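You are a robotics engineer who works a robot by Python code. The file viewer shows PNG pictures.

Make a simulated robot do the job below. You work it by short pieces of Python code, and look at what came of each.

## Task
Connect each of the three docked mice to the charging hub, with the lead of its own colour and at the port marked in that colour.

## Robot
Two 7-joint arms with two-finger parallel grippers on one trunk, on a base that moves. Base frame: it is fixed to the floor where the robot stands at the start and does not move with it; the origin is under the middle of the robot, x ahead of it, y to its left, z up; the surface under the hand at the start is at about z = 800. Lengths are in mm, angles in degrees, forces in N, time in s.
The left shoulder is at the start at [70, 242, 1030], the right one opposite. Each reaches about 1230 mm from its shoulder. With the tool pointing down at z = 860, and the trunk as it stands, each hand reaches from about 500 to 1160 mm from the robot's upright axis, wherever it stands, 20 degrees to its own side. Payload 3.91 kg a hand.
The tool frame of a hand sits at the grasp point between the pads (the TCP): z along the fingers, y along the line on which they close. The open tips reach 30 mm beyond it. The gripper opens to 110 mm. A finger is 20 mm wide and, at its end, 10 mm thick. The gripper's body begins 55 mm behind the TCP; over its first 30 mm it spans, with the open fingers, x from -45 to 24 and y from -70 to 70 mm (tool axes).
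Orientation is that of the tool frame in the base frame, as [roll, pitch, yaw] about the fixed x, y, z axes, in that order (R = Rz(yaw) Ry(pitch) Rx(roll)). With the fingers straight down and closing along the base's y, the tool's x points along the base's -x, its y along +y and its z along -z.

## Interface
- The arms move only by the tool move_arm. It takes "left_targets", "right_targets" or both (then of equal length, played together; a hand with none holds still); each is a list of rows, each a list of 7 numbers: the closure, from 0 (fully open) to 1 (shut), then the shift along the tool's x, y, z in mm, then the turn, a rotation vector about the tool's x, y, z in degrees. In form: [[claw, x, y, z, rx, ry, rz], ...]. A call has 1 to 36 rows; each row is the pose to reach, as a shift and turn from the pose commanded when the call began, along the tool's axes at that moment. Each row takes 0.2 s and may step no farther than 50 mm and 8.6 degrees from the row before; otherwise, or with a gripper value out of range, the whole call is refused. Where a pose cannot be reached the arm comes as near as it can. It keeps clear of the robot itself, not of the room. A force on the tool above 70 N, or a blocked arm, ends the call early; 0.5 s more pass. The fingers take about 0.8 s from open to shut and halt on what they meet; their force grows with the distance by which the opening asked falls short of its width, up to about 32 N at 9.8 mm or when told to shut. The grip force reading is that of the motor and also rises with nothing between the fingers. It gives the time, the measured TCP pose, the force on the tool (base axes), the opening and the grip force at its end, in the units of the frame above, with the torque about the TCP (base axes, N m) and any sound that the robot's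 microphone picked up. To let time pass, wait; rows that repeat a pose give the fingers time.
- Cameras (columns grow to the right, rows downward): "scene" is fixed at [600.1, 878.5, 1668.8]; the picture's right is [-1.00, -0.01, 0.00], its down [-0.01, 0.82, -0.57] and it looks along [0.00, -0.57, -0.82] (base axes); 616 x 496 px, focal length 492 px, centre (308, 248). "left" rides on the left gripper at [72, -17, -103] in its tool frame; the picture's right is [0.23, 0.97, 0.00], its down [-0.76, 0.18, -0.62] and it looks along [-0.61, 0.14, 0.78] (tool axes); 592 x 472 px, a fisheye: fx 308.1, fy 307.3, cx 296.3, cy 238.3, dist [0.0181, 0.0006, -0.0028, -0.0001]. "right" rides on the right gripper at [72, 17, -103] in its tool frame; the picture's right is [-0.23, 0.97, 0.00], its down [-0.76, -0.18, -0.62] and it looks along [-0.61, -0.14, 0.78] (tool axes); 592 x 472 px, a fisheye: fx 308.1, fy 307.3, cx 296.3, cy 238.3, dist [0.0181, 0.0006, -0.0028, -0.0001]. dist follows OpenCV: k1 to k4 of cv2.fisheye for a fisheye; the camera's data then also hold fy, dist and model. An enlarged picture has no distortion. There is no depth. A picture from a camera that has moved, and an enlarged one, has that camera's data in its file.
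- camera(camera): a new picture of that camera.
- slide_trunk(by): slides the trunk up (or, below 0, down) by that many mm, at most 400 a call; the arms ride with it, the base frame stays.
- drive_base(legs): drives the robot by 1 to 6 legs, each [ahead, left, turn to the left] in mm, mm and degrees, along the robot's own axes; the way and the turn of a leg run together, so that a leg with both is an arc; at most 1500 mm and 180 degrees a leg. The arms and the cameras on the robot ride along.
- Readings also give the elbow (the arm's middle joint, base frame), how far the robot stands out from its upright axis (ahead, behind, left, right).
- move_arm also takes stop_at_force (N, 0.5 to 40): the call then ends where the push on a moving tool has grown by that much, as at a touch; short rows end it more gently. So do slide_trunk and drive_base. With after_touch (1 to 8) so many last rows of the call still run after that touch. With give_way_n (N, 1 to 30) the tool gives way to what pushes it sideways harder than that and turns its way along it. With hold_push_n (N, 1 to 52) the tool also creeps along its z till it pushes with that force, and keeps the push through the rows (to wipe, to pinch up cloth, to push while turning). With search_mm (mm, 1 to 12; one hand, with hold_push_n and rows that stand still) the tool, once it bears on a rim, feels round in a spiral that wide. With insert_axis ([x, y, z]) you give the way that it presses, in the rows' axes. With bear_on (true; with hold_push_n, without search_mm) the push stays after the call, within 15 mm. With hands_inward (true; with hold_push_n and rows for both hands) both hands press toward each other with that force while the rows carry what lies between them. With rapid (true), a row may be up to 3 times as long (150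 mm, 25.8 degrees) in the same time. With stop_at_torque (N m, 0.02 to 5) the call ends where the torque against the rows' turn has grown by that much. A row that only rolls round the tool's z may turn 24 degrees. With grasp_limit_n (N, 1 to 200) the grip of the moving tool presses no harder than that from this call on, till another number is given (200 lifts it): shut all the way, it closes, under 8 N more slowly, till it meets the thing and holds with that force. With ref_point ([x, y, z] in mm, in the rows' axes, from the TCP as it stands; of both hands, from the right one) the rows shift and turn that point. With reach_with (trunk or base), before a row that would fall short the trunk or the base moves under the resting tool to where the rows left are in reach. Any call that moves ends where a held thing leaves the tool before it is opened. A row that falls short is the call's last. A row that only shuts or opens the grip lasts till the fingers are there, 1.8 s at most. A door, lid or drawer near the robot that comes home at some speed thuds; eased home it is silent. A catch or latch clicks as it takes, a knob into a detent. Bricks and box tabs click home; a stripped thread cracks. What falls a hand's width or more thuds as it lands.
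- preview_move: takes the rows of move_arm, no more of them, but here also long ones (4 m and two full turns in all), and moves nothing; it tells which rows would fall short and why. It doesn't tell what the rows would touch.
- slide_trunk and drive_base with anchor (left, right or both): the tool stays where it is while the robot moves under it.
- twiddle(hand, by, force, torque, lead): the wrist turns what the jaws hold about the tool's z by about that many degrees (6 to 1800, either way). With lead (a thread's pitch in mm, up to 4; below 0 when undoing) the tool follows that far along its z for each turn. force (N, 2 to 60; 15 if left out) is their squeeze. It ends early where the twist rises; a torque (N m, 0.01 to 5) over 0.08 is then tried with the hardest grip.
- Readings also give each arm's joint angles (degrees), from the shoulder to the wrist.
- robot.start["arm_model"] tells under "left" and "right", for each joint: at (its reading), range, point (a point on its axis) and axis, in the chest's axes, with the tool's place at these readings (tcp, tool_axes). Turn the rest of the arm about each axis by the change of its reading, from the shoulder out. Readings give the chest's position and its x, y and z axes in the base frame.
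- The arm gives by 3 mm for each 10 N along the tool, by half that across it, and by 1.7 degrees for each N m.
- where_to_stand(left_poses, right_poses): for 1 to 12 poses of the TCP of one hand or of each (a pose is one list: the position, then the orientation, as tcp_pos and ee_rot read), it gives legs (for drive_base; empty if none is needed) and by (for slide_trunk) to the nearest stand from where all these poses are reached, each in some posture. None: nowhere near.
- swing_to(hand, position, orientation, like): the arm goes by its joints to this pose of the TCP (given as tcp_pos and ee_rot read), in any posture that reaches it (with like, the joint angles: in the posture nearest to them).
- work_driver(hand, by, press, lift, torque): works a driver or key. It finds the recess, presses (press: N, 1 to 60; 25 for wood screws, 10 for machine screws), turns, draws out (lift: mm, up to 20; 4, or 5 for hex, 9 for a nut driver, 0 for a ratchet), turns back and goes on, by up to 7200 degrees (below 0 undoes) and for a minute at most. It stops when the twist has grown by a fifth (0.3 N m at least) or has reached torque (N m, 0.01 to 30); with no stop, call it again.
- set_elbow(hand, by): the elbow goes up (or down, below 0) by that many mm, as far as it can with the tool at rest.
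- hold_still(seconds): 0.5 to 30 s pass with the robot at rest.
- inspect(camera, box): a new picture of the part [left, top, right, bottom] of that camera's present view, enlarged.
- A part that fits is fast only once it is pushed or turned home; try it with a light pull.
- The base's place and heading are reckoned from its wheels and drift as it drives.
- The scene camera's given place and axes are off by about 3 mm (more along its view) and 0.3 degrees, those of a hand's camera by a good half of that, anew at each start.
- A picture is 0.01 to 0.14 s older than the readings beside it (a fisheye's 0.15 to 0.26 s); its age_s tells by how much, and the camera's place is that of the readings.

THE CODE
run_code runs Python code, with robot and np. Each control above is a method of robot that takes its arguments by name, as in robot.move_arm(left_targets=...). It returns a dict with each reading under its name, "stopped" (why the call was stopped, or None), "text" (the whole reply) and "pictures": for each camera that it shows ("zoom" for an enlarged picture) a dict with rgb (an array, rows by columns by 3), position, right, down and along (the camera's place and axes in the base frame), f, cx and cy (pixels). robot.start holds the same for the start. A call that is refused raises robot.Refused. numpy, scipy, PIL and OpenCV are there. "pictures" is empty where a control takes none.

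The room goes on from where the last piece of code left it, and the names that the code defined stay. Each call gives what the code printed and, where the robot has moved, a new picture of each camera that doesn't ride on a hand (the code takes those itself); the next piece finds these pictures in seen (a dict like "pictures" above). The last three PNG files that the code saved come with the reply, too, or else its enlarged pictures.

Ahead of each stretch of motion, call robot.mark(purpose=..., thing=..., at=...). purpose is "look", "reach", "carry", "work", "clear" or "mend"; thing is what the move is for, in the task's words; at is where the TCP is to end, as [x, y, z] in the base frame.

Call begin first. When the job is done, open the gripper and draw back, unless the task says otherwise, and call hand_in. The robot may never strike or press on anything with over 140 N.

Request:
begin()

```text
The code runs in /workdir/runs/start0.
time_s: 0.0
left_tcp_pos: [474.3, 654.0, 1077.9]
left_ee_rot: [180.0, -0.2, 179.9]
left_contact_force: [0.6, 0.1, 0.4]
left_wrist_torque: [0.0, 0.0, 0.0]
left_opening: 110.0
left_grasp_force: 0.0
left_joint angles: [31.7, 118.2, -22.4, 115.7, 116.4, -90.0, 12.6]
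left_elbow: [-31.0, 723.3, 1254.4]
right_tcp_pos: [631.0, 119.4, 1101.0]
right_ee_rot: [-179.9, 0.1, -180.0]
right_contact_force: [0.3, 0.4, -0.2]
right_wrist_torque: [0.0, -0.01, 0.01]
right_opening: 110.1
right_grasp_force: 0.0
right_joint angles: [93.2, 13.5, -63.9, 102.7, -80.7, 115.1, -88.0]
right_elbow: [603.1, -334.3, 1075.5]
trunk travel left (down, up): [-475.0, 465.0]
robot x, y, heading: [4.7, -0.1, 0.1]
stands out: [706.0, 270.0, 820.0, 413.0]
chest position: [6.6, 4.5, 1029.5]
chest axes: [[1.0, 0.0, -0.0069], [0.0, 1.0, -0.0045], [0.0069, 0.0045, 1.0]]
at 0 s; pictures: scene
```

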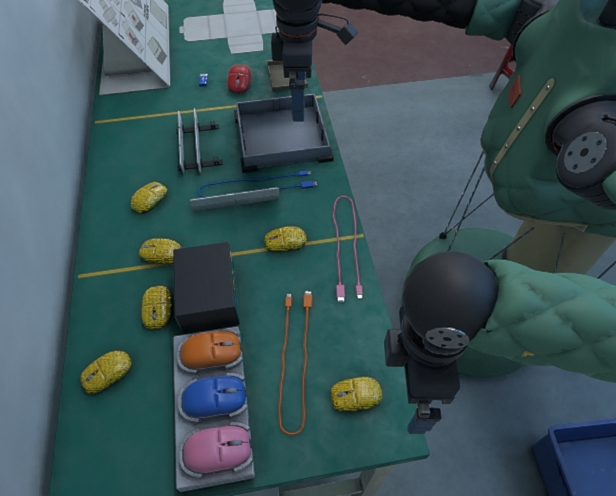

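```python
from PIL import Image
import json
def save(p,name):
    Image.fromarray(p['rgb']).save(name)
def info(p):
    return {k:(np.round(v,4).tolist() if k!='rgb' else v.shape) if not isinstance(v,(str,type(None))) else v for k,v in p.items()}
print(robot.start.keys())
print(robot.start['arm_model'])
S0=robot.start['pictures']['scene']
print(info(S0))
L0=robot.camera(camera='left')['pictures']['left']; R0=robot.camera(camera='right')['pictures']['right']
print(info(L0)); print(info(R0))
save(L0,'l.png'); save(R0,'r.png')
z=robot.inspect(camera='scene',box=[150,150,400,496])['pictures']['zoom']; print(info(z)); save(z,'z.png')
```

```text
dict_keys(['stopped', 'text', 'time_s', 'left_tcp_pos', 'left_ee_rot', 'left_contact_force', 'left_wrist_torque', 'left_opening', 'left_grasp_force', 'left_joint angles', 'left_elbow', 'right_tcp_pos', 'right_ee_rot', 'right_contact_force', 'right_wrist_torque', 'right_opening', 'right_grasp_force', 'right_joint angles', 'right_elbow', 'trunk travel left (down, up)', 'robot x, y, heading', 'stands out', 'chest position', 'chest axes', 'pictures', 'arm_model'])
{'left': {'at': [31.7, 118.24, -22.45, 115.66, 116.41, -90.04, 12.65], 'range': [[-66.0, 170.0], [-23.0, 147.0], [-147.0, 147.0], [2.0, 144.0], [-164.0, 164.0], [-115.0, 115.0], [-172.0, 172.0]], 'point': [[62.9, 151.2, 1.9], [62.9, 237.8, 2.2], [22.1, 380.5, 67.9], [-37.4, 720.0, 228.9], [125.5, 717.3, 247.5], [456.7, 643.1, 251.3], [457.4, 643.6, 196.3]], 'axis': [[0.0, -1.0, -0.0045], [0.8472, -0.0024, 0.5313], [0.2514, -0.8792, -0.4048], [0.1091, 0.4413, -0.8907], [-0.9757, 0.2186, -0.0112], [-0.2185, -0.9758, -0.0108], [-0.0127, -0.0083, 0.9999]], 'slides': [False, False, False, False, False, False, False], 'tcp': [459.1, 644.7, 61.3], 'tool_axes': [[-0.9999, -0.0003, -0.0127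], [-0.0004, 1.0, 0.0083], [0.0127, 0.0083, -0.9999]]}, 'right': {'at': [93.24, 13.46, -63.92, 102.7, -80.67, 115.13, -87.99], 'range': [[-66.0, 170.0], [-23.0, 147.0], [-147.0, 147.0], [2.0, 144.0], [-164.0, 164.0], [-115.0, 115.0], [-172.0, 172.0]], 'point': [[62.9, -160.5, 0.4], [62.9, -247.2, 0.1], [220.4, -284.9, 9.9], [594.5, -340.8, 49.8], [625.2, -198.1, 124.6], [612.6, 107.9, 271.0], [613.3, 108.3, 216.0]], 'axis': [[0.0, -1.0, -0.0045], [0.0634, 0.0045, -0.998], [0.9706, -0.2329, 0.0606], [-0.159, -0.4315, 0.888], [-0.0372, 0.9014, 0.4314], [-0.9993, -0.0349, -0.0132], [0.013, 0.0079, -0.9999]], 'slides': [False, False, False, False, False, False, False], 'tcp': [615.0, 109.4, 81.0], 'tool_axes': [[-0.9999, 0.0001, -0.013], [0.0, 1.0, 0.0079], [0.013, 0.0079, -0.9999]]}}
{'position': [600.1, 878.5, 1668.8], 'right': [-1.0, -0.0075, 0.0], 'down': [-0.0062, 0.8214, -0.5703], 'along': [0.0043, -0.5703, -0.8215], 'f': 491.7, 'cx': 308.0, 'cy': 248.0, 'age_s': 0.019, 'rgb': (496, 616, 3)}
{'position': [402.4, 636.8, 1182.8], 'right': [-0.2255, 0.9743, -0.0002], 'down': [0.7622, 0.1766, 0.6229], 'along': [0.6069, 0.1403, -0.7824], 'f': 308.1, 'cx': 296.3, 'cy': 238.3, 'fy': 307.3, 'dist': [0.0181, 0.0006, -0.0028, -0.0001], 'model': 'fisheye', 'age_s': 0.213, 'rgb': (472, 592, 3)}
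{'position': [557.8, 135.3, 1201.6], 'right': [0.2259, 0.9741, -0.0007], 'down': [0.7621, -0.1763, 0.6231], 'along': [0.6068, -0.1413, -0.7822], 'f': 308.1, 'cx': 296.3, 'cy': 238.3, 'fy': 307.3, 'dist': [0.0181, 0.0006, -0.0028, -0.0001], 'model': 'fisheye', 'age_s': 0.207, 'rgb': (472, 592, 3)}
{'position': [600.1, 878.5, 1668.8], 'right': [-1.0, -0.0075, 0.0], 'down': [-0.0062, 0.8214, -0.5703], 'along': [0.0043, -0.5703, -0.8215], 'f': 704.9, 'cx': 355.3, 'cy': 140.5, 'age_s': 0.019, 'rgb': (496, 616, 3)}
at 0 s; pictures: l.png, r.png, z.png
```

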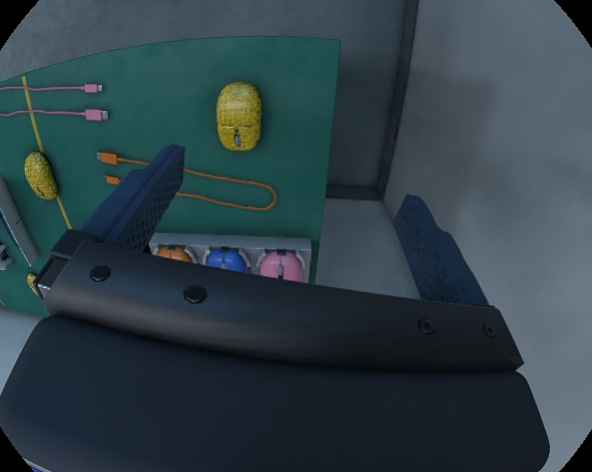

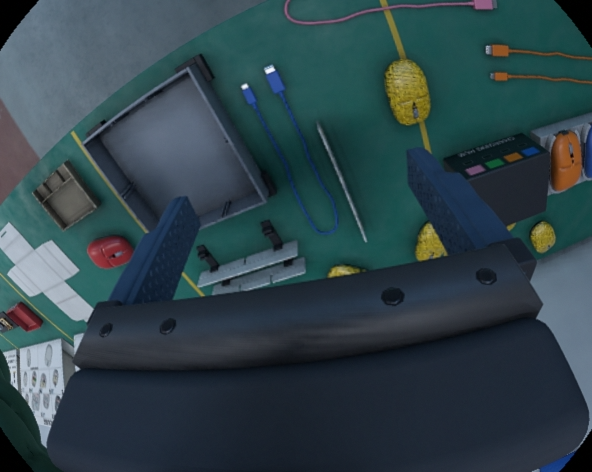

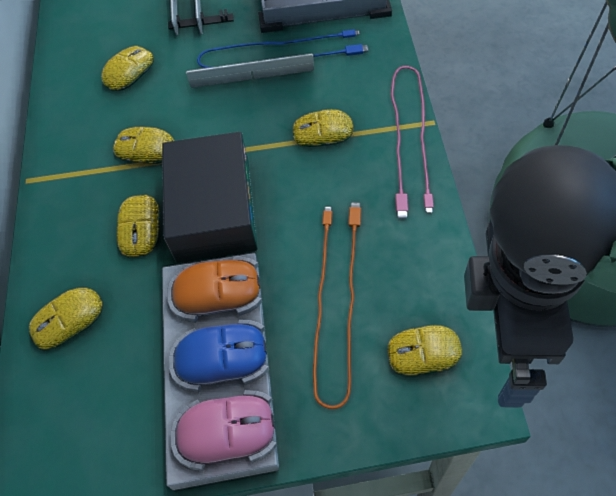

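```python
def zoom(cam,box,name=None):
    z=robot.inspect(camera=cam,box=box)['pictures']['zoom']
    if name: save(z,name)
    return z
Zh=zoom('right',[430,115,570,225],'a.png'); print(info(Zh))
Zm=zoom('left',[140,205,330,300],'b.png'); print(info(Zm))
Zp=zoom('scene',[270,270,380,330],'c.png'); print(info(Zp))
```

```text
{'position': [557.8, 135.3, 1201.6], 'right': [0.2259, 0.9741, -0.0007], 'down': [0.7621, -0.1763, 0.6231], 'along': [0.6068, -0.1413, -0.7822], 'f': 704.0, 'cx': -325.4, 'cy': 519.2, 'age_s': 0.207, 'rgb': (592, 592, 3)}
{'position': [402.4, 636.8, 1182.8], 'right': [-0.2255, 0.9743, -0.0002], 'down': [0.7622, 0.1766, 0.6229], 'along': [0.6069, 0.1403, -0.7824], 'f': 881.0, 'cx': 493.8, 'cy': 250.2, 'age_s': 0.213, 'rgb': (592, 592, 3)}
{'position': [600.1, 878.5, 1668.8], 'right': [-1.0, -0.0075, 0.0], 'down': [-0.0062, 0.8214, -0.5703], 'along': [0.0043, -0.5703, -0.8215], 'f': 2753.7, 'cx': 212.8, 'cy': -43.2, 'age_s': 0.019, 'rgb': (496, 616, 3)}
at 0 s; pictures: a.png, b.png, c.png
```

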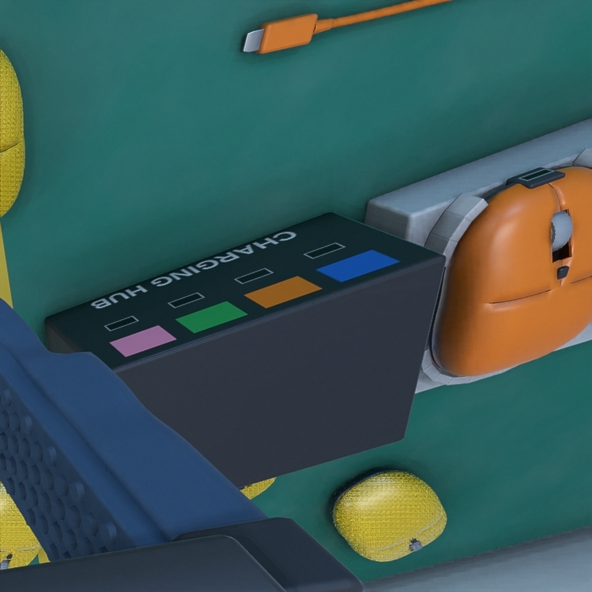

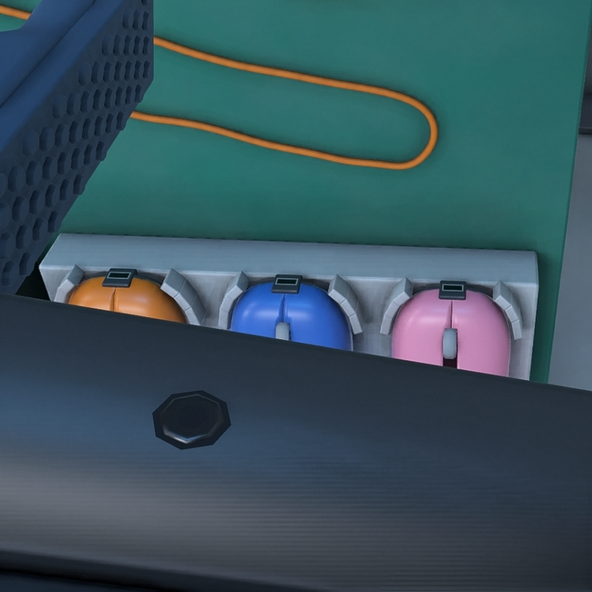

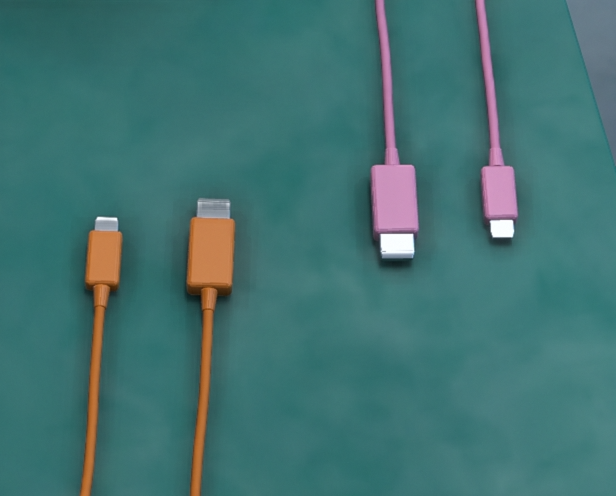

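```python
import cv2
def ray(p,u,v):
    if p.get('model')=='fisheye':
        K=np.array([[p['f'],0,p['cx']],[0,p['fy'],p['cy']],[0,0,1.]])
        xy=cv2.fisheye.undistortPoints(np.array([[[u,v]]],float),K,np.array(p['dist']))[0,0]
    else:
        xy=np.array([(u-p['cx'])/p['f'],(v-p['cy'])/p.get('fy',p['f'])])
    d=xy[0]*np.array(p['right'])+xy[1]*np.array(p['down'])+np.array(p['along'])
    return np.array(p['position'],float),d/np.linalg.norm(d)
def onz(p,u,v,z):
    o,d=ray(p,u,v); return o+d*(z-o[2])/d[2]
def tri(*obs):
    A=np.zeros((3,3));b=np.zeros(3);rs=[]
    for p,u,v in obs:
        o,d=ray(p,u,v);M=np.eye(3)-np.outer(d,d);A+=M;b+=M@o;rs.append((o,M))
    X=np.linalg.solve(A,b)
    return np.round(X,1),[round(float(np.linalg.norm(M@(X-o))),1) for o,M in rs]
def proj(p,X):
    d=np.array(X,float)-np.array(p['position'])
    c=np.array([d@np.array(p['right']),d@np.array(p['down']),d@np.array(p['along'])])
    if p.get('model')=='fisheye':
        K=np.array([[p['f'],0,p['cx']],[0,p['fy'],p['cy']],[0,0,1.]])
        return cv2.fisheye.distortPoints(np.array([[c[:2]/c[2]]]),K,np.array(p['dist']))[0,0]
    return np.array([p['cx']+p['f']*c[0]/c[2],p['cy']+p.get('fy',p['f'])*c[1]/c[2]])
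Zh2=zoom('right',[455,140,545,200],'a.png'); print(info(Zh2))
Zb=zoom('right',[225,55,305,125],'b.png'); print(info(Zb))
Zo=zoom('right',[470,0,550,90],'c.png'); print(info(Zo))
```

```text
{'position': [557.8, 135.3, 1201.6], 'right': [0.2259, 0.9741, -0.0007], 'down': [0.7621, -0.1763, 0.6231], 'along': [0.6068, -0.1413, -0.7822], 'f': 1164.4, 'cx': -659.3, 'cy': 623.3, 'age_s': 0.207, 'rgb': (592, 592, 3)}
{'position': [557.8, 135.3, 1201.6], 'right': [0.2259, 0.9741, -0.0007], 'down': [0.7621, -0.1763, 0.6231], 'along': [0.6068, -0.1413, -0.7822], 'f': 1963.0, 'cx': 526.4, 'cy': 1348.7, 'age_s': 0.207, 'rgb': (592, 592, 3)}
{'position': [557.8, 135.3, 1201.6], 'right': [0.2259, 0.9741, -0.0007], 'down': [0.7621, -0.1763, 0.6231], 'along': [0.6068, -0.1413, -0.7822], 'f': 742.3, 'cx': -505.1, 'cy': 1028.3, 'age_s': 0.207, 'rgb': (592, 592, 3)}
at 0 s; pictures: a.png, b.png, c.png
```

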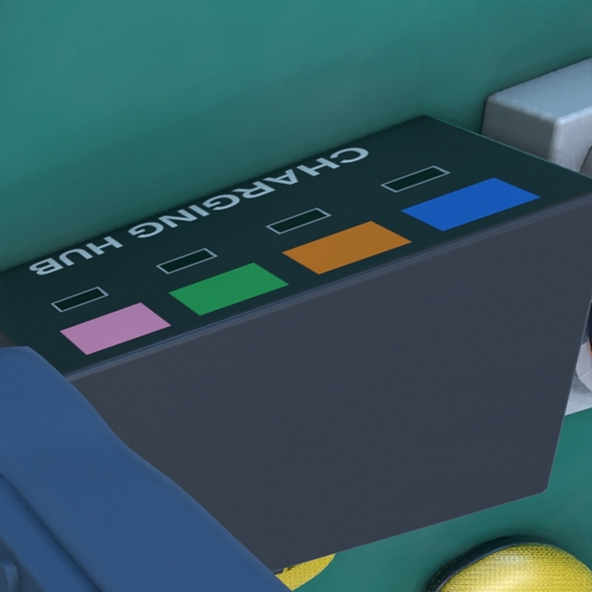

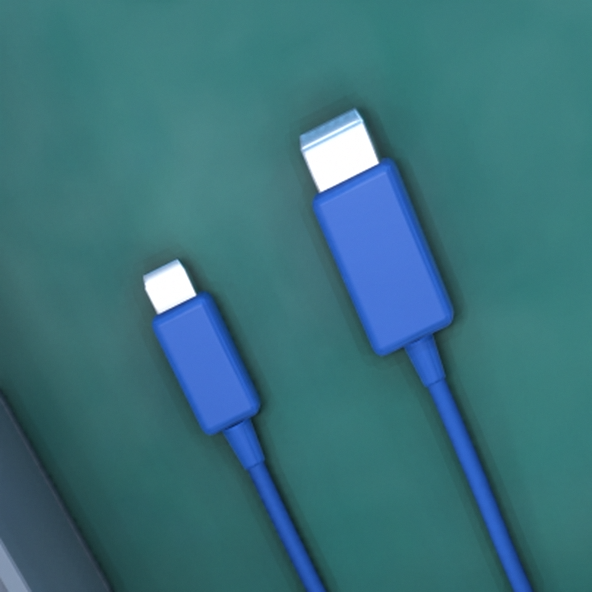

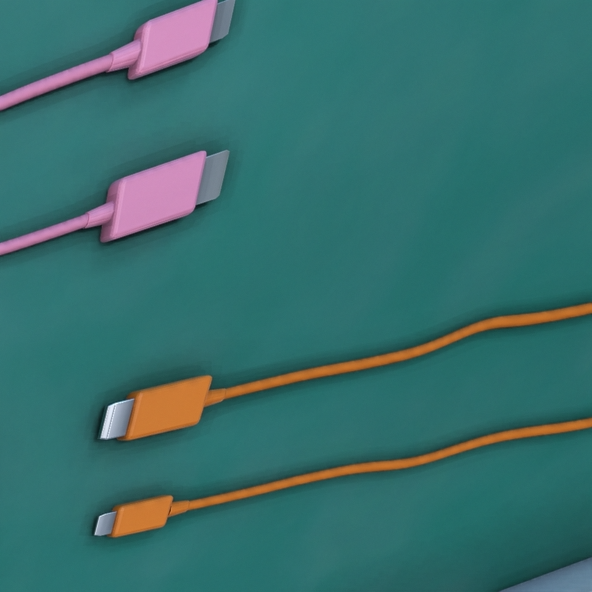

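```python
Sh=zoom('scene',[155,235,275,345],'a.png'); print(info(Sh))
Sm=zoom('scene',[185,325,285,405],'b.png'); print(info(Sm))
Sm2=zoom('scene',[185,400,285,495],'c.png'); print(info(Sm2))
```

```text
{'position': [600.1, 878.5, 1668.8], 'right': [-1.0, -0.0075, 0.0], 'down': [-0.0062, 0.8214, -0.5703], 'along': [0.0043, -0.5703, -0.8215], 'f': 2217.2, 'cx': 727.3, 'cy': 58.6, 'age_s': 0.019, 'rgb': (496, 616, 3)}
{'position': [600.1, 878.5, 1668.8], 'right': [-1.0, -0.0075, 0.0], 'down': [-0.0062, 0.8214, -0.5703], 'along': [0.0043, -0.5703, -0.8215], 'f': 3029.0, 'cx': 757.7, 'cy': -472.7, 'age_s': 0.019, 'rgb': (496, 616, 3)}
{'position': [600.1, 878.5, 1668.8], 'right': [-1.0, -0.0075, 0.0], 'down': [-0.0062, 0.8214, -0.5703], 'along': [0.0043, -0.5703, -0.8215], 'f': 2567.3, 'cx': 689.1, 'cy': -793.6, 'age_s': 0.019, 'rgb': (496, 616, 3)}
at 0 s; pictures: a.png, b.png, c.png
```

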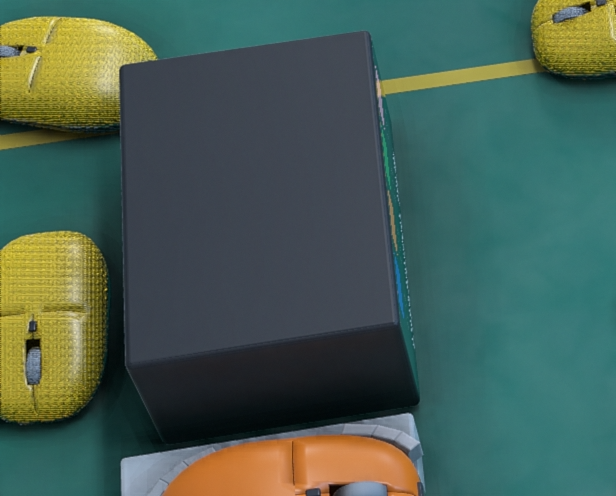

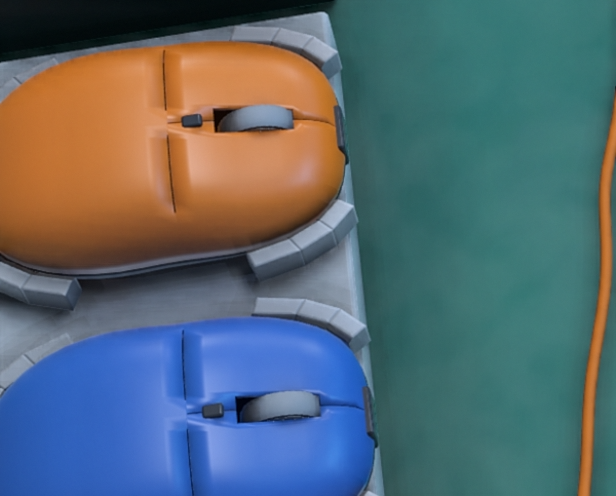

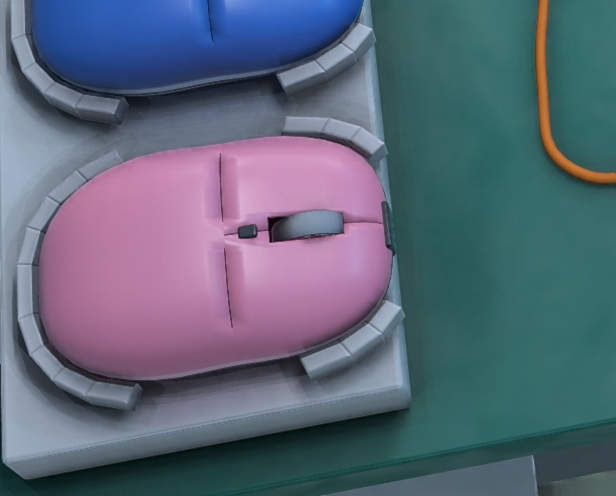

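```python
print('hub top front +y',tri((Sh,398,324),(Zh,445,256)))
print('hub bot front +y',tri((Sh,419,402),(Zh,331,211)))
print('hub top back +y',tri((Sh,126,365),(Zh,405,438)))
print('orange C tip',tri((Zp,107,218),(Zo,97,524)))
print('orange A tip',tri((Zp,214,200),(Zo,102,421)))
print('pink A tip',tri((Zp,397,257),(Zo,225,174)))
print('orange mouse port',tri((Sm,342,132),(Zm,120,276),(Zh,535,176)))
print('blue mouse port',tri((Sm,371,414),(Zm,287,283)))
print('pink mouse port',tri((Sm2,390,226),(Zm,452,289)))
print('dock corner', tri((Sm2,410,407),(Zm,538,252)))
Sb=zoom('scene',[270,160,330,200],'a.png'); print(info(Sb))
Lp=zoom('left',[70,70,150,195],'b.png'); print(info(Lp))
Lm=zoom('left',[205,235,305,275],'c.png'); print(info(Lm))
```

```text
hub top front +y (array([739. , 456. , 872.6]), [2.9, 2.9])
hub bot front +y (array([738.6, 455.8, 800.8]), [2.7, 2.7])
hub top back +y (array([844.3, 476.1, 874. ]), [1.8, 1.8])
orange C tip (array([644.9, 390.4, 801.6]), [3.1, 3.1])
orange A tip (array([606.6, 383. , 801.6]), [3.2, 3.2])
pink A tip (array([541.5, 406.8, 802.6]), [3.5, 3.5])
orange mouse port (array([727.6, 516.6, 837.6]), [3.1, 1.7, 1.8])
blue mouse port (array([709.4, 601.9, 843. ]), [1.8, 1.8])
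pink mouse port (array([694.4, 684.6, 842.5]), [2.3, 2.3])
dock corner (array([688.5, 729.8, 806.7]), [2.2, 2.2])
{'position': [600.1, 878.5, 1668.8], 'right': [-1.0, -0.0075, 0.0], 'down': [-0.0062, 0.8214, -0.5703], 'along': [0.0043, -0.5703, -0.8215], 'f': 5048.4, 'cx': 390.1, 'cy': 946.1, 'age_s': 0.019, 'rgb': (496, 616, 3)}
{'position': [402.4, 636.8, 1182.8], 'right': [-0.2255, 0.9743, -0.0002], 'down': [0.7622, 0.1766, 0.6229], 'along': [0.6069, 0.1403, -0.7824], 'f': 976.5, 'cx': 1044.4, 'cy': 741.0, 'age_s': 0.213, 'rgb': (592, 592, 3)}
{'position': [402.4, 636.8, 1182.8], 'right': [-0.2255, 0.9743, -0.0002], 'down': [0.7622, 0.1766, 0.6229], 'along': [0.6069, 0.1403, -0.7824], 'f': 1771.5, 'cx': 541.9, 'cy': 196.5, 'age_s': 0.213, 'rgb': (592, 592, 3)}
at 0 s; pictures: a.png, b.png, c.png
```

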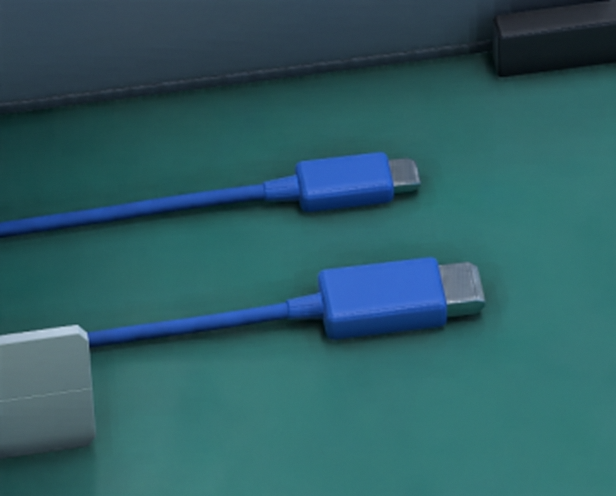

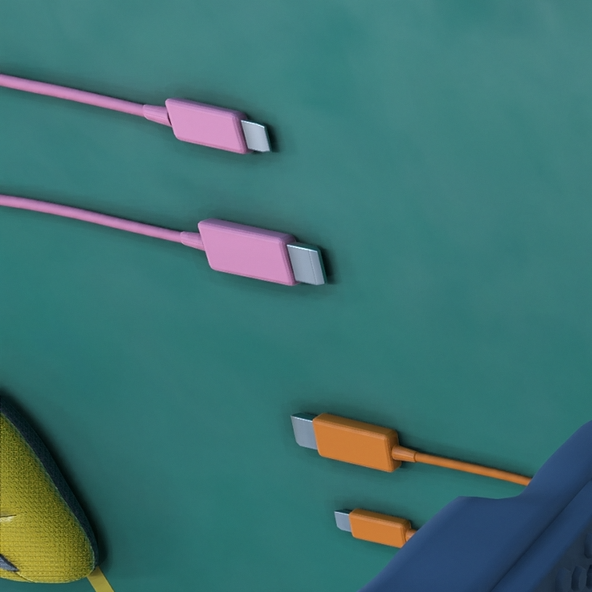

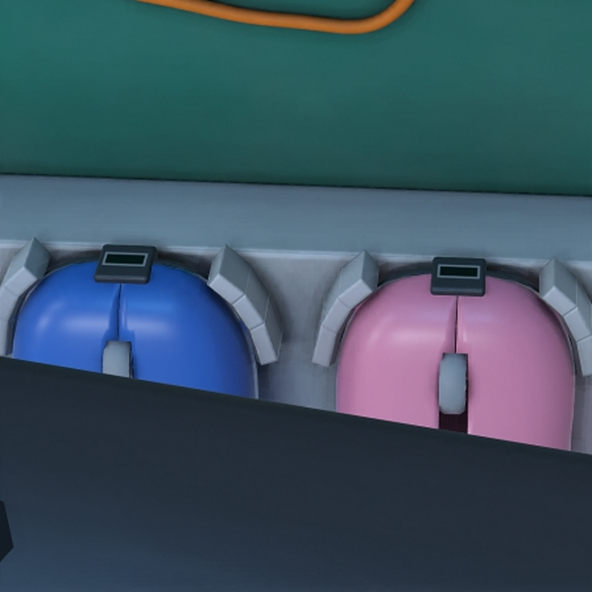

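```python
def ortho(p,z,x0,x1,y0,y1,s=1.5,grid=50):
    # picture: up = +x, left = +y
    H=int((x1-x0)*s);W=int((y1-y0)*s)
    X,Y=np.meshgrid(x1-np.arange(H)/s,y1-np.arange(W)/s,indexing='ij')
    P=np.stack([X,Y,np.full_like(X,z)],-1).reshape(-1,3)-np.array(p['position'])
    c=P@np.array([p['right'],p['down'],p['along']]).T
    xy=c[:,:2]/c[:,2:]
    if p.get('model')=='fisheye':
        K=np.array([[p['f'],0,p['cx']],[0,p['fy'],p['cy']],[0,0,1.]])
        uv=cv2.fisheye.distortPoints(xy[None],K,np.array(p['dist']))[0]
    else: uv=xy*p['f']+[p['cx'],p['cy']]
    uv=uv.reshape(H,W,2).astype(np.float32)
    im=cv2.remap(np.ascontiguousarray(p['rgb']),uv[...,0],uv[...,1],cv2.INTER_CUBIC)
    if grid:
        ov=im.copy()
        for x in range(int(np.ceil(x0/grid)*grid),int(x1),grid):
            r=int(round((x1-x)*s));cv2.line(ov,(0,r),(W,r),(255,255,255),1);cv2.putText(im,str(x),(2,r-2),0,0.4,(255,255,0),1);cv2.putText(ov,str(x),(2,r-2),0,0.4,(255,255,0),1)
        for y in range(int(np.ceil(y0/grid)*grid),int(y1),grid):
            cc=int(round((y1-y)*s));cv2.line(ov,(cc,0),(cc,H),(255,255,255),1);cv2.putText(im,str(y),(cc+2,H-4),0,0.4,(255,255,0),1);cv2.putText(ov,str(y),(cc+2,H-4),0,0.4,(255,255,0),1)
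        im=cv2.addWeighted(im,0.75,ov,0.25,0)
    return im
Sw=zoom('scene',[150,130,450,496])
Image.fromarray(ortho(Sw,802,400,950,0,780,1.4)).save('a.png')
Sg=zoom('scene',[180,160,320,260],'b.png')
Rg=zoom('right',[270,100,410,260],'c.png')
print(info(Sg),info(Rg))
```

```text
{'position': [600.1, 878.5, 1668.8], 'right': [-1.0, -0.0075, 0.0], 'down': [-0.0062, 0.8214, -0.5703], 'along': [0.0043, -0.5703, -0.8215], 'f': 2163.6, 'cx': 563.2, 'cy': 415.2, 'age_s': 0.019, 'rgb': (496, 616, 3)} {'position': [557.8, 135.3, 1201.6], 'right': [0.2259, 0.9741, -0.0007], 'down': [0.7621, -0.1763, 0.6231], 'along': [0.6068, -0.1413, -0.7822], 'f': 1023.2, 'cx': 130.8, 'cy': 516.4, 'age_s': 0.207, 'rgb': (592, 592, 3)}
at 0 s; pictures: a.png, b.png, c.png
```

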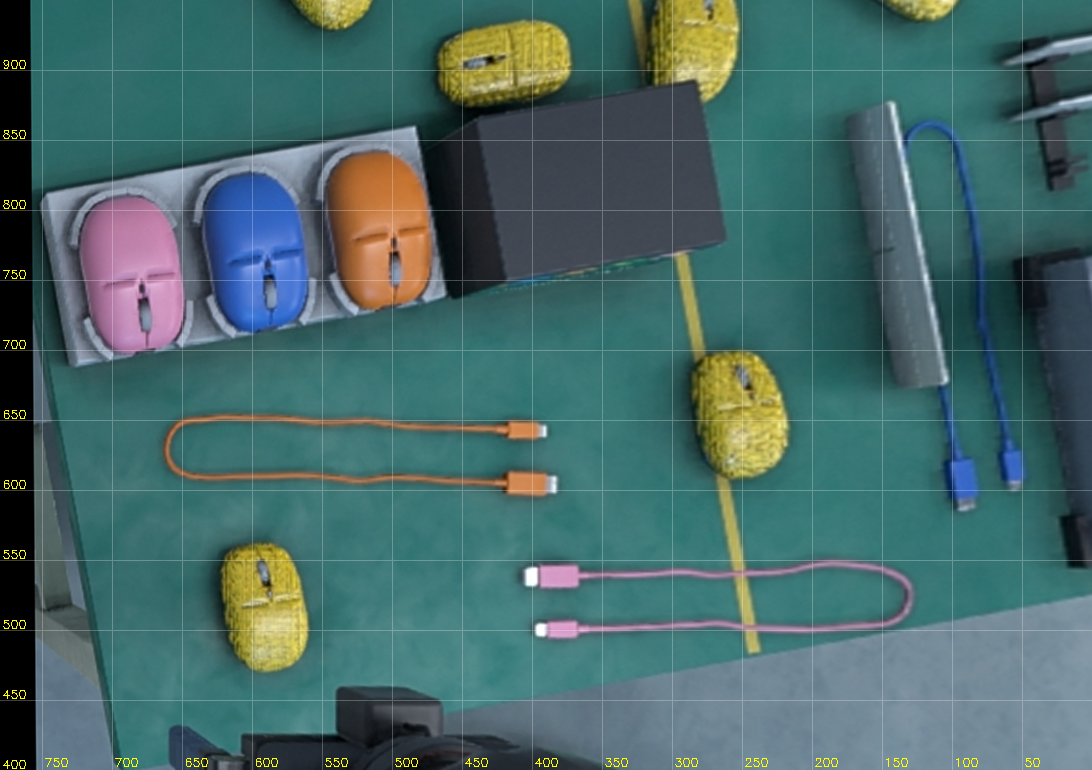

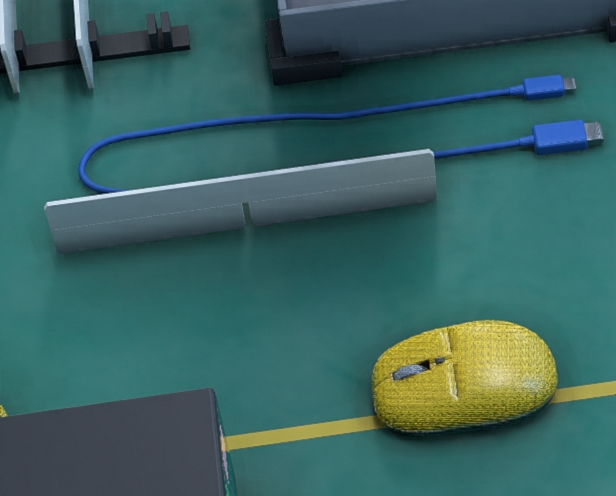

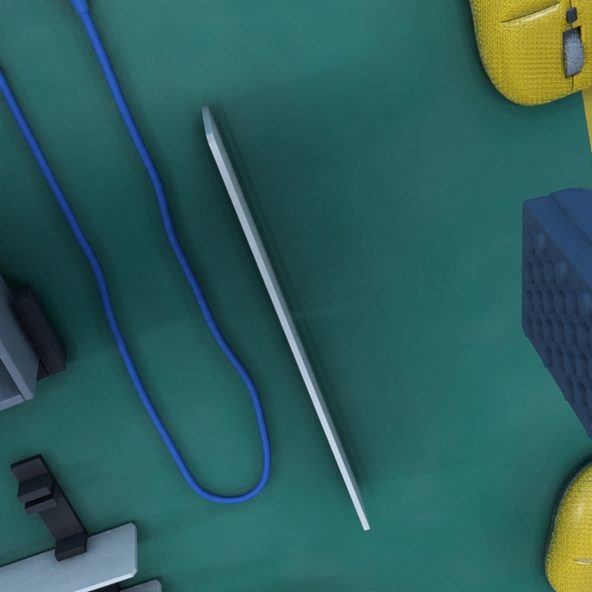

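```python
from scipy.spatial.transform import Rotation as Rot
def Rm(rpy): return Rot.from_euler('xyz',rpy,degrees=True).as_matrix()
st=robot.start
for h,p in (('left',L0),('right',R0)):
    R=Rm(st[h+'_ee_rot']);t=np.array(st[h+'_tcp_pos'])
    print(h,st[h+'_tcp_pos'],st[h+'_ee_rot'],np.round(R.T@(np.array(p['position'])-t),2),np.round(R.T@np.array([p['right'],p['down'],p['along']]).T,4).T)
# hub face plane
n=np.array([np.cos(np.radians(11)),np.sin(np.radians(11)),0])
def onplane(p,u,v,X0,n):
    o,d=ray(p,u,v);return o+d*((np.array(X0)-o)@n)/(d@n)
X0,_=tri((Sh,398,324),(Zh,445,256))
for nm,(u,v) in dict(pink=(80,299),green=(186,261),orange=(298,221),blue=(415,179)).items():
    print(nm,np.round(onplane(Zh2,u,v,X0,n),1))
print('plate',tri((Sg,432,152),(Rg,210,135)),tri((Sg,47,204),(Rg,366,528)),tri((Sg,436,200),(Rg,206,108)))
a=zoom('scene',[380,360,480,440],'a.png');b=zoom('left',[60,130,220,280],'b.png');c=zoom('left',[370,180,520,330],'c.png')
Lf1,Lf2=b,c
```

```text
left [474.3, 654.0, 1077.9] [180.0, -0.2, 179.9] [  72.24  -17.33 -104.65] [[ 0.2272  0.9739  0.001 ]
 [-0.7597  0.1779 -0.6256]
 [-0.6094  0.1414  0.7803]]
right [631.0, 119.4, 1101.0] [-179.9, 0.1, -180.0] [  73.02   15.72 -100.76] [[-2.259e-01  9.741e-01 -6.000e-04]
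 [-7.632e-01 -1.774e-01 -6.215e-01]
 [-6.054e-01 -1.399e-01  7.835e-01]]
pink [762.4 335.5 837.9]
green [756.4 366.3 838.1]
orange [750.4 397.5 838.4]
blue [744.3 428.6 838.6]
plate (array([676.2, 136.2, 837.4]), [3.7, 3.7]) (array([866.1, 173.9, 839.7]), [2.7, 2.7]) (array([677. , 136.7, 800.9]), [4.8, 4.8])
at 0 s; pictures: a.png, b.png, c.png
```

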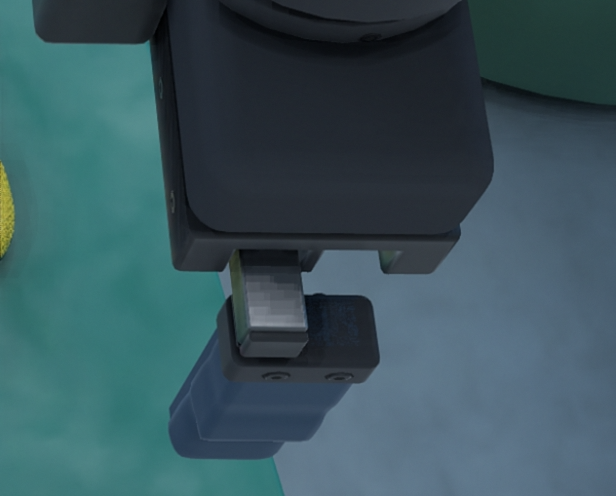

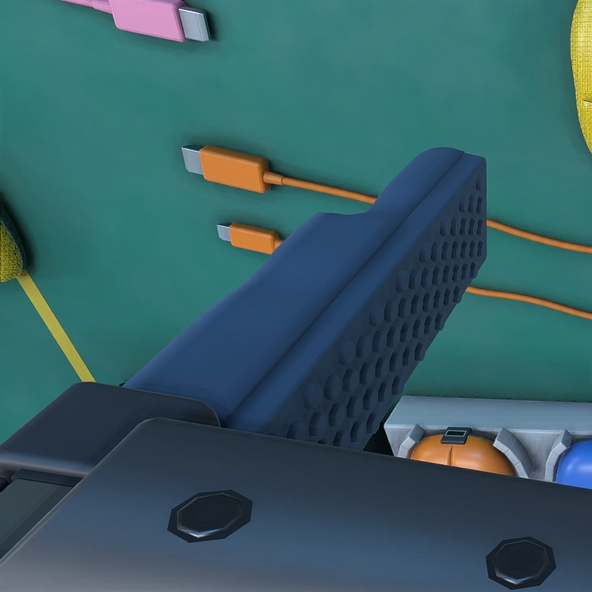

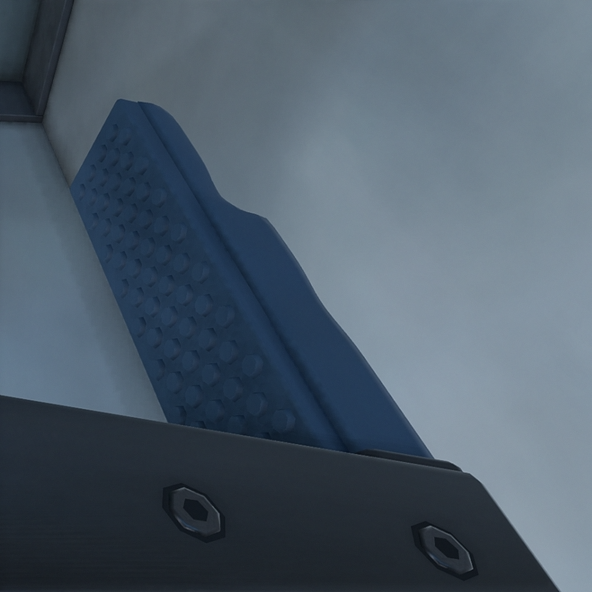

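```python
def totool(st,h,X): return Rm(st[h+'_ee_rot']).T@(np.array(X)-np.array(st[h+'_tcp_pos']))
def fromtool(st,h,X): return Rm(st[h+'_ee_rot'])@np.array(X,float)+np.array(st[h+'_tcp_pos'])
Rl=Rm(st['left_ee_rot'])
for p,y,pts in ((Lf1,-55,[(486,157),(487,256)]),(Lf2,55,[(119,99),(70,187)])):
    for u,v in pts:
        print(y,np.round(totool(st,'left',onplane(p,u,v,fromtool(st,'left',[0,y,0]),Rl[:,1])),1))
# blue plug top face corners
for nm,z,pts in (('A',808,[(313,199),(388,157),(455,322),(379,357)]),('Atip',806.5,[(301,136),(357,108),(378,162),(319,192)]),('C',806,[(152,318),(208,291),(262,410),(208,437)]),('Ctip',804,[(143,277),(178,260),(196,295),(158,315)])):
    P=np.array([onz(Zb,u,v,z) for u,v in pts]);print(nm,np.round(P[:,:2],1).tolist(),np.round(np.linalg.norm(P-np.roll(P,-1,0),axis=1),1))
print(tri((Zb,329,122),(Sb,482,284)),tri((Zb,160,268),(Sb,419,173)))
```

```text
-55 [ 13.9 -55.   21.6]
-55 [ -4.5 -55.   21.6]
55 [10.9 55.  26.5]
55 [-8.2 55.  27. ]
A [[604.4, 85.9], [601.3, 100.4], [628.8, 105.3], [631.3, 90.3]] [14.8 28.  15.2 27.2]
Atip [[595.1, 86.5], [593.3, 97.0], [601.8, 98.4], [603.8, 87.1]] [10.7  8.6 11.5  8.8]
C [[616.1, 51.7], [614.3, 63.0], [635.4, 66.4], [637.6, 55.0]] [11.5 21.4 11.6 21.8]
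Ctip [[609.7, 51.9], [608.6, 59.0], [614.7, 60.3], [616.2, 52.5]] [7.2 6.2 8.  6.5]
(array([589.6,  92.2, 804.3]), [4.8, 4.8]) (array([604.3,  56.2, 803.3]), [4.9, 4.9])
at 0 s; pictures: none, as the robot has not moved
```

```python
print('orange C body',onz(Zp,104,258,806).round(1),onz(Lp,380,526,806).round(1),onz(Zo,143,516,806).round(1))
print('orange A body',onz(Zp,211,253,808).round(1),onz(Lp,355,441,808).round(1),onz(Zo,167,408,808).round(1))
from scipy.interpolate import CubicSpline, PchipInterpolator
ST=dict(robot.start)
def upd(r):
    for k,v in r.items():
        if k not in('pictures',): ST[k]=v
    return r
def Ryaw(yaw):  # fingers down, plug direction (tool -x) at this heading
    return Rot.from_euler('z',yaw,degrees=True).as_matrix()@np.diag([-1.,1,-1])
def heading(h,st=None):
    R=Rm((st or ST)[h+'_ee_rot']);return np.degrees(np.arctan2(-R[1,0],-R[0,0]))
def claw(op): return float(np.clip(1-op/110,0,1))
CL={'left':0.,'right':0.}
def rows_for(h,P,Y,C,tiltfix=True):
    R0_=Rm(ST[h+'_ee_rot']);t0=np.array(ST[h+'_tcp_pos']);y0=heading(h)
    E=Rot.from_matrix(Ryaw(y0).T@R0_).as_rotvec()
    rows=[];n=len(P)
    for i,(p,y,c) in enumerate(zip(P,Y,C)):
        Rt=Ryaw(y)@Rot.from_rotvec(E*((1-(i+1)/n) if tiltfix else 1)).as_matrix()
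        rows.append([float(c)]+(R0_.T@(np.array(p)-t0)).tolist()+np.degrees(Rot.from_matrix(R0_.T@Rt).as_rotvec()).tolist())
    return rows
def path(h,wps,vmax=38,wmax=7.5,nmin=3,c_end=None,tiltfix=True,y0=None):
    # wps: [(x,y,z,heading)], smooth curve through them, eased at both ends
    if y0 is None: y0=heading(h)
    W=np.array([list(ST[h+'_tcp_pos'])+[y0]]+[list(w) for w in wps],float)
    d=np.maximum(np.maximum(np.linalg.norm(np.diff(W[:,:3],axis=0),axis=1)/vmax,abs(np.diff(W[:,3]))/wmax),1e-3)
    s=np.r_[0,np.cumsum(d)]
    f=PchipInterpolator(s,W) if len(W)>2 else (lambda q:W[0]+np.outer(np.atleast_1d(q)/s[-1],W[1]-W[0]))
    q=np.linspace(0,s[-1],600);Q=f(q)
    dd=np.maximum(np.linalg.norm(np.diff(Q[:,:3],axis=0),axis=1)/vmax,abs(np.diff(Q[:,3]))/wmax)
    L=np.r_[0,np.cumsum(dd)]
    n=max(nmin,int(np.ceil(L[-1]))+2)
    v=np.minimum(1,np.minimum(np.arange(1,n+1),np.arange(n,0,-1))/3.)
    u=np.cumsum(v)/v.sum()*L[-1]
    Q=f(np.interp(u,L,q))
    c0=CL[h];c1=c0 if c_end is None else c_end
    C=c0+(c1-c0)*np.minimum(1,np.arange(1,n+1)/max(1,n*0.7))
    return rows_for(h,Q[:,:3],Q[:,3],C,tiltfix),Q
def show(h):
    print('t',ST['time_s'],'stopped',ST.get('stopped'),h,ST[h+'_tcp_pos'],ST[h+'_ee_rot'],'hd %.2f'%heading(h),'F',ST[h+'_contact_force'],'T',ST[h+'_wrist_torque'],'open',ST[h+'_opening'],ST[h+'_grasp_force'],'\n   q',ST[h+'_joint angles'],'elbow',ST[h+'_elbow'])
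def go(h,rows,**kw):
    r=upd(robot.move_arm(**{h+'_targets':rows},**kw));CL[h]=rows[-1][0];show(h)
    ex=[l for l in r['text'].split('\n') if not any(l.startswith(k) for k in ('left_','right_','time_s','trunk tr','robot x','stands out','chest'))]
    print('   ',ex);return r
def prev(h,rows):
    print(robot.preview_move(**{h+'_targets':rows})['text'])
rows,Q=path('left',[(643,407,895,-90)],c_end=claw(34))
print(len(rows));prev('left',rows)
rows2,Q=path('left',[(643,407,835,-90),(690,510,870,11),(605,400,835,-90),(730,394,870,11),(538,385,835,90),(742,332,870,11),(500,382,835,90),(675,681,870,11)],vmax=150,wmax=40)
print(len(rows2));prev('left',rows2)
rows3,Q=path('right',[(626,60,835,-169),(500,100,1100,-90),(560,500,950,0),(690,598,870,11),(610,110,835,-130),(725,425,870,11)],vmax=150,wmax=40)
print(len(rows3));prev('right',rows3)
```

```text
orange C body [642.2 409.8 806. ] [645.2 406.7 806. ] [648.5 406.3 806. ]
orange A body [604.3 408.6 808. ] [607.2 405.1 808. ] [610.5 403.4 808. ]
14
every row is in reach
21
every row is in reach
20
right hand would fall short: row 11, 12, 13 (row 11: joint 2 at its end (1 is at the shoulder); short by 31.0 mm and 4.0 degrees; another posture of the arm reaches the last pose; with reach_with the robot looks for a place from which the rows are in reach)
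at 0 s; pictures: scene
```

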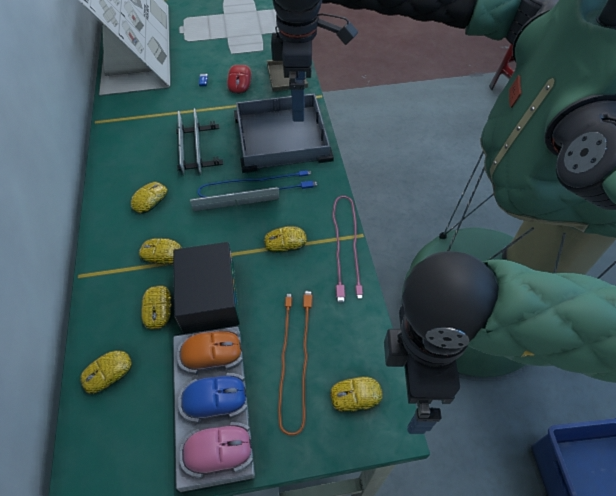

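```python
robot.mark(purpose='reach',thing='small plug of the orange lead',at=[645,410,831])
rows,Q=path('left',[(630,440,940,-80),(645,410,885,-90)],c_end=claw(27))
go('left',rows)
VIEWS={}
def snap(name,h,box=None,f=None):
    if box is None:
        r=robot.camera(camera=h);p=r['pictures'][h]
    else:
        r=robot.inspect(camera=h,box=[int(round(b)) for b in box]);p=r['pictures']['zoom']
    p['cam']=h
    if h!='scene': p['tcp']=np.array(ST[h+'_tcp_pos']);p['R']=Rm(ST[h+'_ee_rot'])
    VIEWS[name]=p
    if f: save(p,f)
    return p
for nm,p,h in (('L0',L0,'left'),('Lp',Lp,'left'),('Lm',Lm,'left'),('Zm',Zm,'left'),('Lf1',Lf1,'left'),('Lf2',Lf2,'left'),('R0',R0,'right'),('Zh',Zh,'right'),('Zh2',Zh2,'right'),('Zb',Zb,'right'),('Zo',Zo,'right'),('Rg',Rg,'right')):
    p['cam']=h;p['tcp']=np.array(robot.start[h+'_tcp_pos']);p['R']=Rm(robot.start[h+'_ee_rot']);VIEWS[nm]=p
for nm,p in (('Zp',Zp),('Sh',Sh),('Sm',Sm),('Sm2',Sm2),('Sb',Sb),('Sg',Sg)):
    p['cam']='scene';VIEWS[nm]=p
p=snap('L1','left',f='a.png')
print(np.round(totool(ST,'left',p['position']),2),np.round(p['R'].T@np.array([p['right'],p['down'],p['along']]).T,4).T)
c=proj(p,[645,405,805]);print(c)
snap('L1z','left',[c[0]-50,c[1]-50,c[0]+50,c[1]+50],'b.png')
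```

```text
t 4.0 stopped None left [644.3, 408.8, 885.5] [179.9, 0.2, 90.4] hd -89.60 F [0.9, -0.3, 0.1] T [0.01, 0.0, 0.0] open 27.1 0.0 
   q [-33.1, 122.5, 25.3, 119.3, 108.6, -66.8, -47.9] elbow [265.5, 690.2, 1267.1]
    ["left joints allow a turn about the tool's z of: [120.0, -230.0]"]
[  73.15  -16.6  -104.69] [[ 0.2253  0.9743  0.0019]
 [-0.7615  0.1773 -0.6233]
 [-0.6077  0.139   0.782 ]]
[295.95126751 154.66396254]
at 4 s; pictures: scene, a.png, b.png
```

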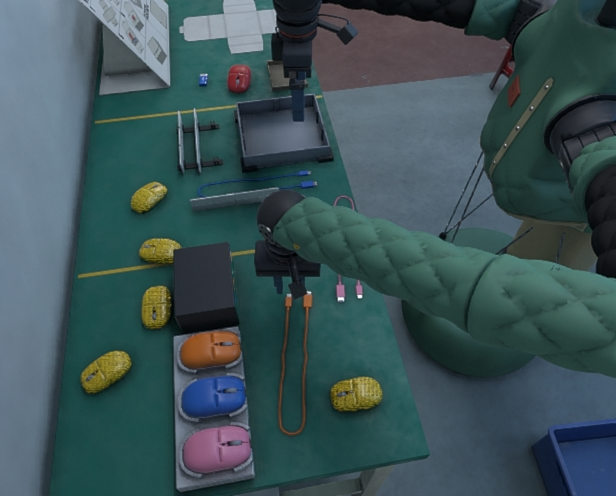

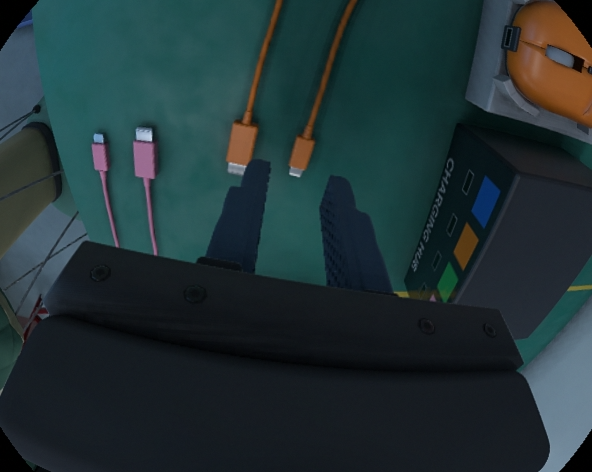

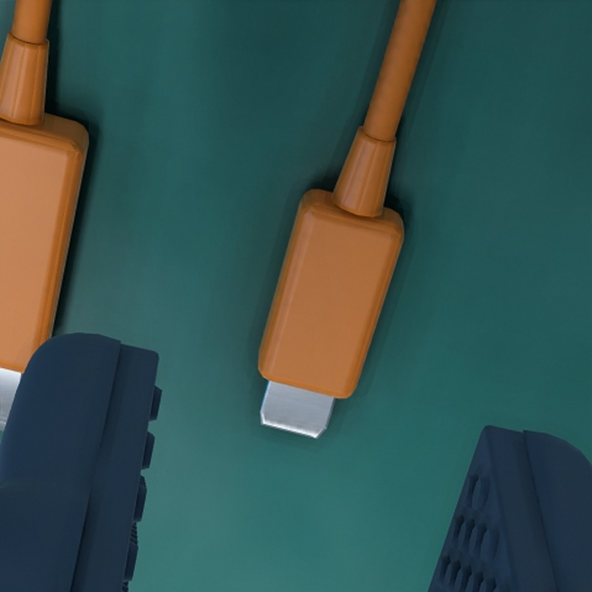

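```python
p=VIEWS['L1']
snap('L1h','left',[410,155,520,295],'a.png');snap('L1m','left',[480,10,540,70],'b.png');snap('L1p','left',[80,110,180,200],'c.png')
snap('L1a','left',[205,100,285,185])
for k in ('L1','L1z','L1h','L1m'): print(k,info({a:b for a,b in VIEWS[k].items() if a in('position','along','f','cx','cy')}))
print(repr(VIEWS['L1']['position']),repr(VIEWS['L1']['right']),repr(ST['left_tcp_pos']))
```

```text
L1 {'position': [627.0, 482.2, 989.9], 'along': [0.1446, -0.6094, -0.7796], 'f': 308.1, 'cx': 296.3, 'cy': 238.3}
L1z {'position': [627.0, 482.2, 989.9], 'along': [0.1446, -0.6094, -0.7796], 'f': 1658.4, 'cx': 297.7, 'cy': 771.9}
L1h {'position': [627.0, 482.2, 989.9], 'along': [0.1446, -0.6094, -0.7796], 'f': 1051.7, 'cx': -381.9, 'cy': 354.5}
L1m {'position': [627.0, 482.2, 989.9], 'along': [0.1446, -0.6094, -0.7796], 'f': 1051.7, 'cx': -798.5, 'cy': 1315.3}
array([627. , 482.2, 989.9]) array([ 0.9727,  0.2321, -0.001 ]) [644.3, 408.8, 885.5]
at 4 s; pictures: a.png, b.png, c.png
```

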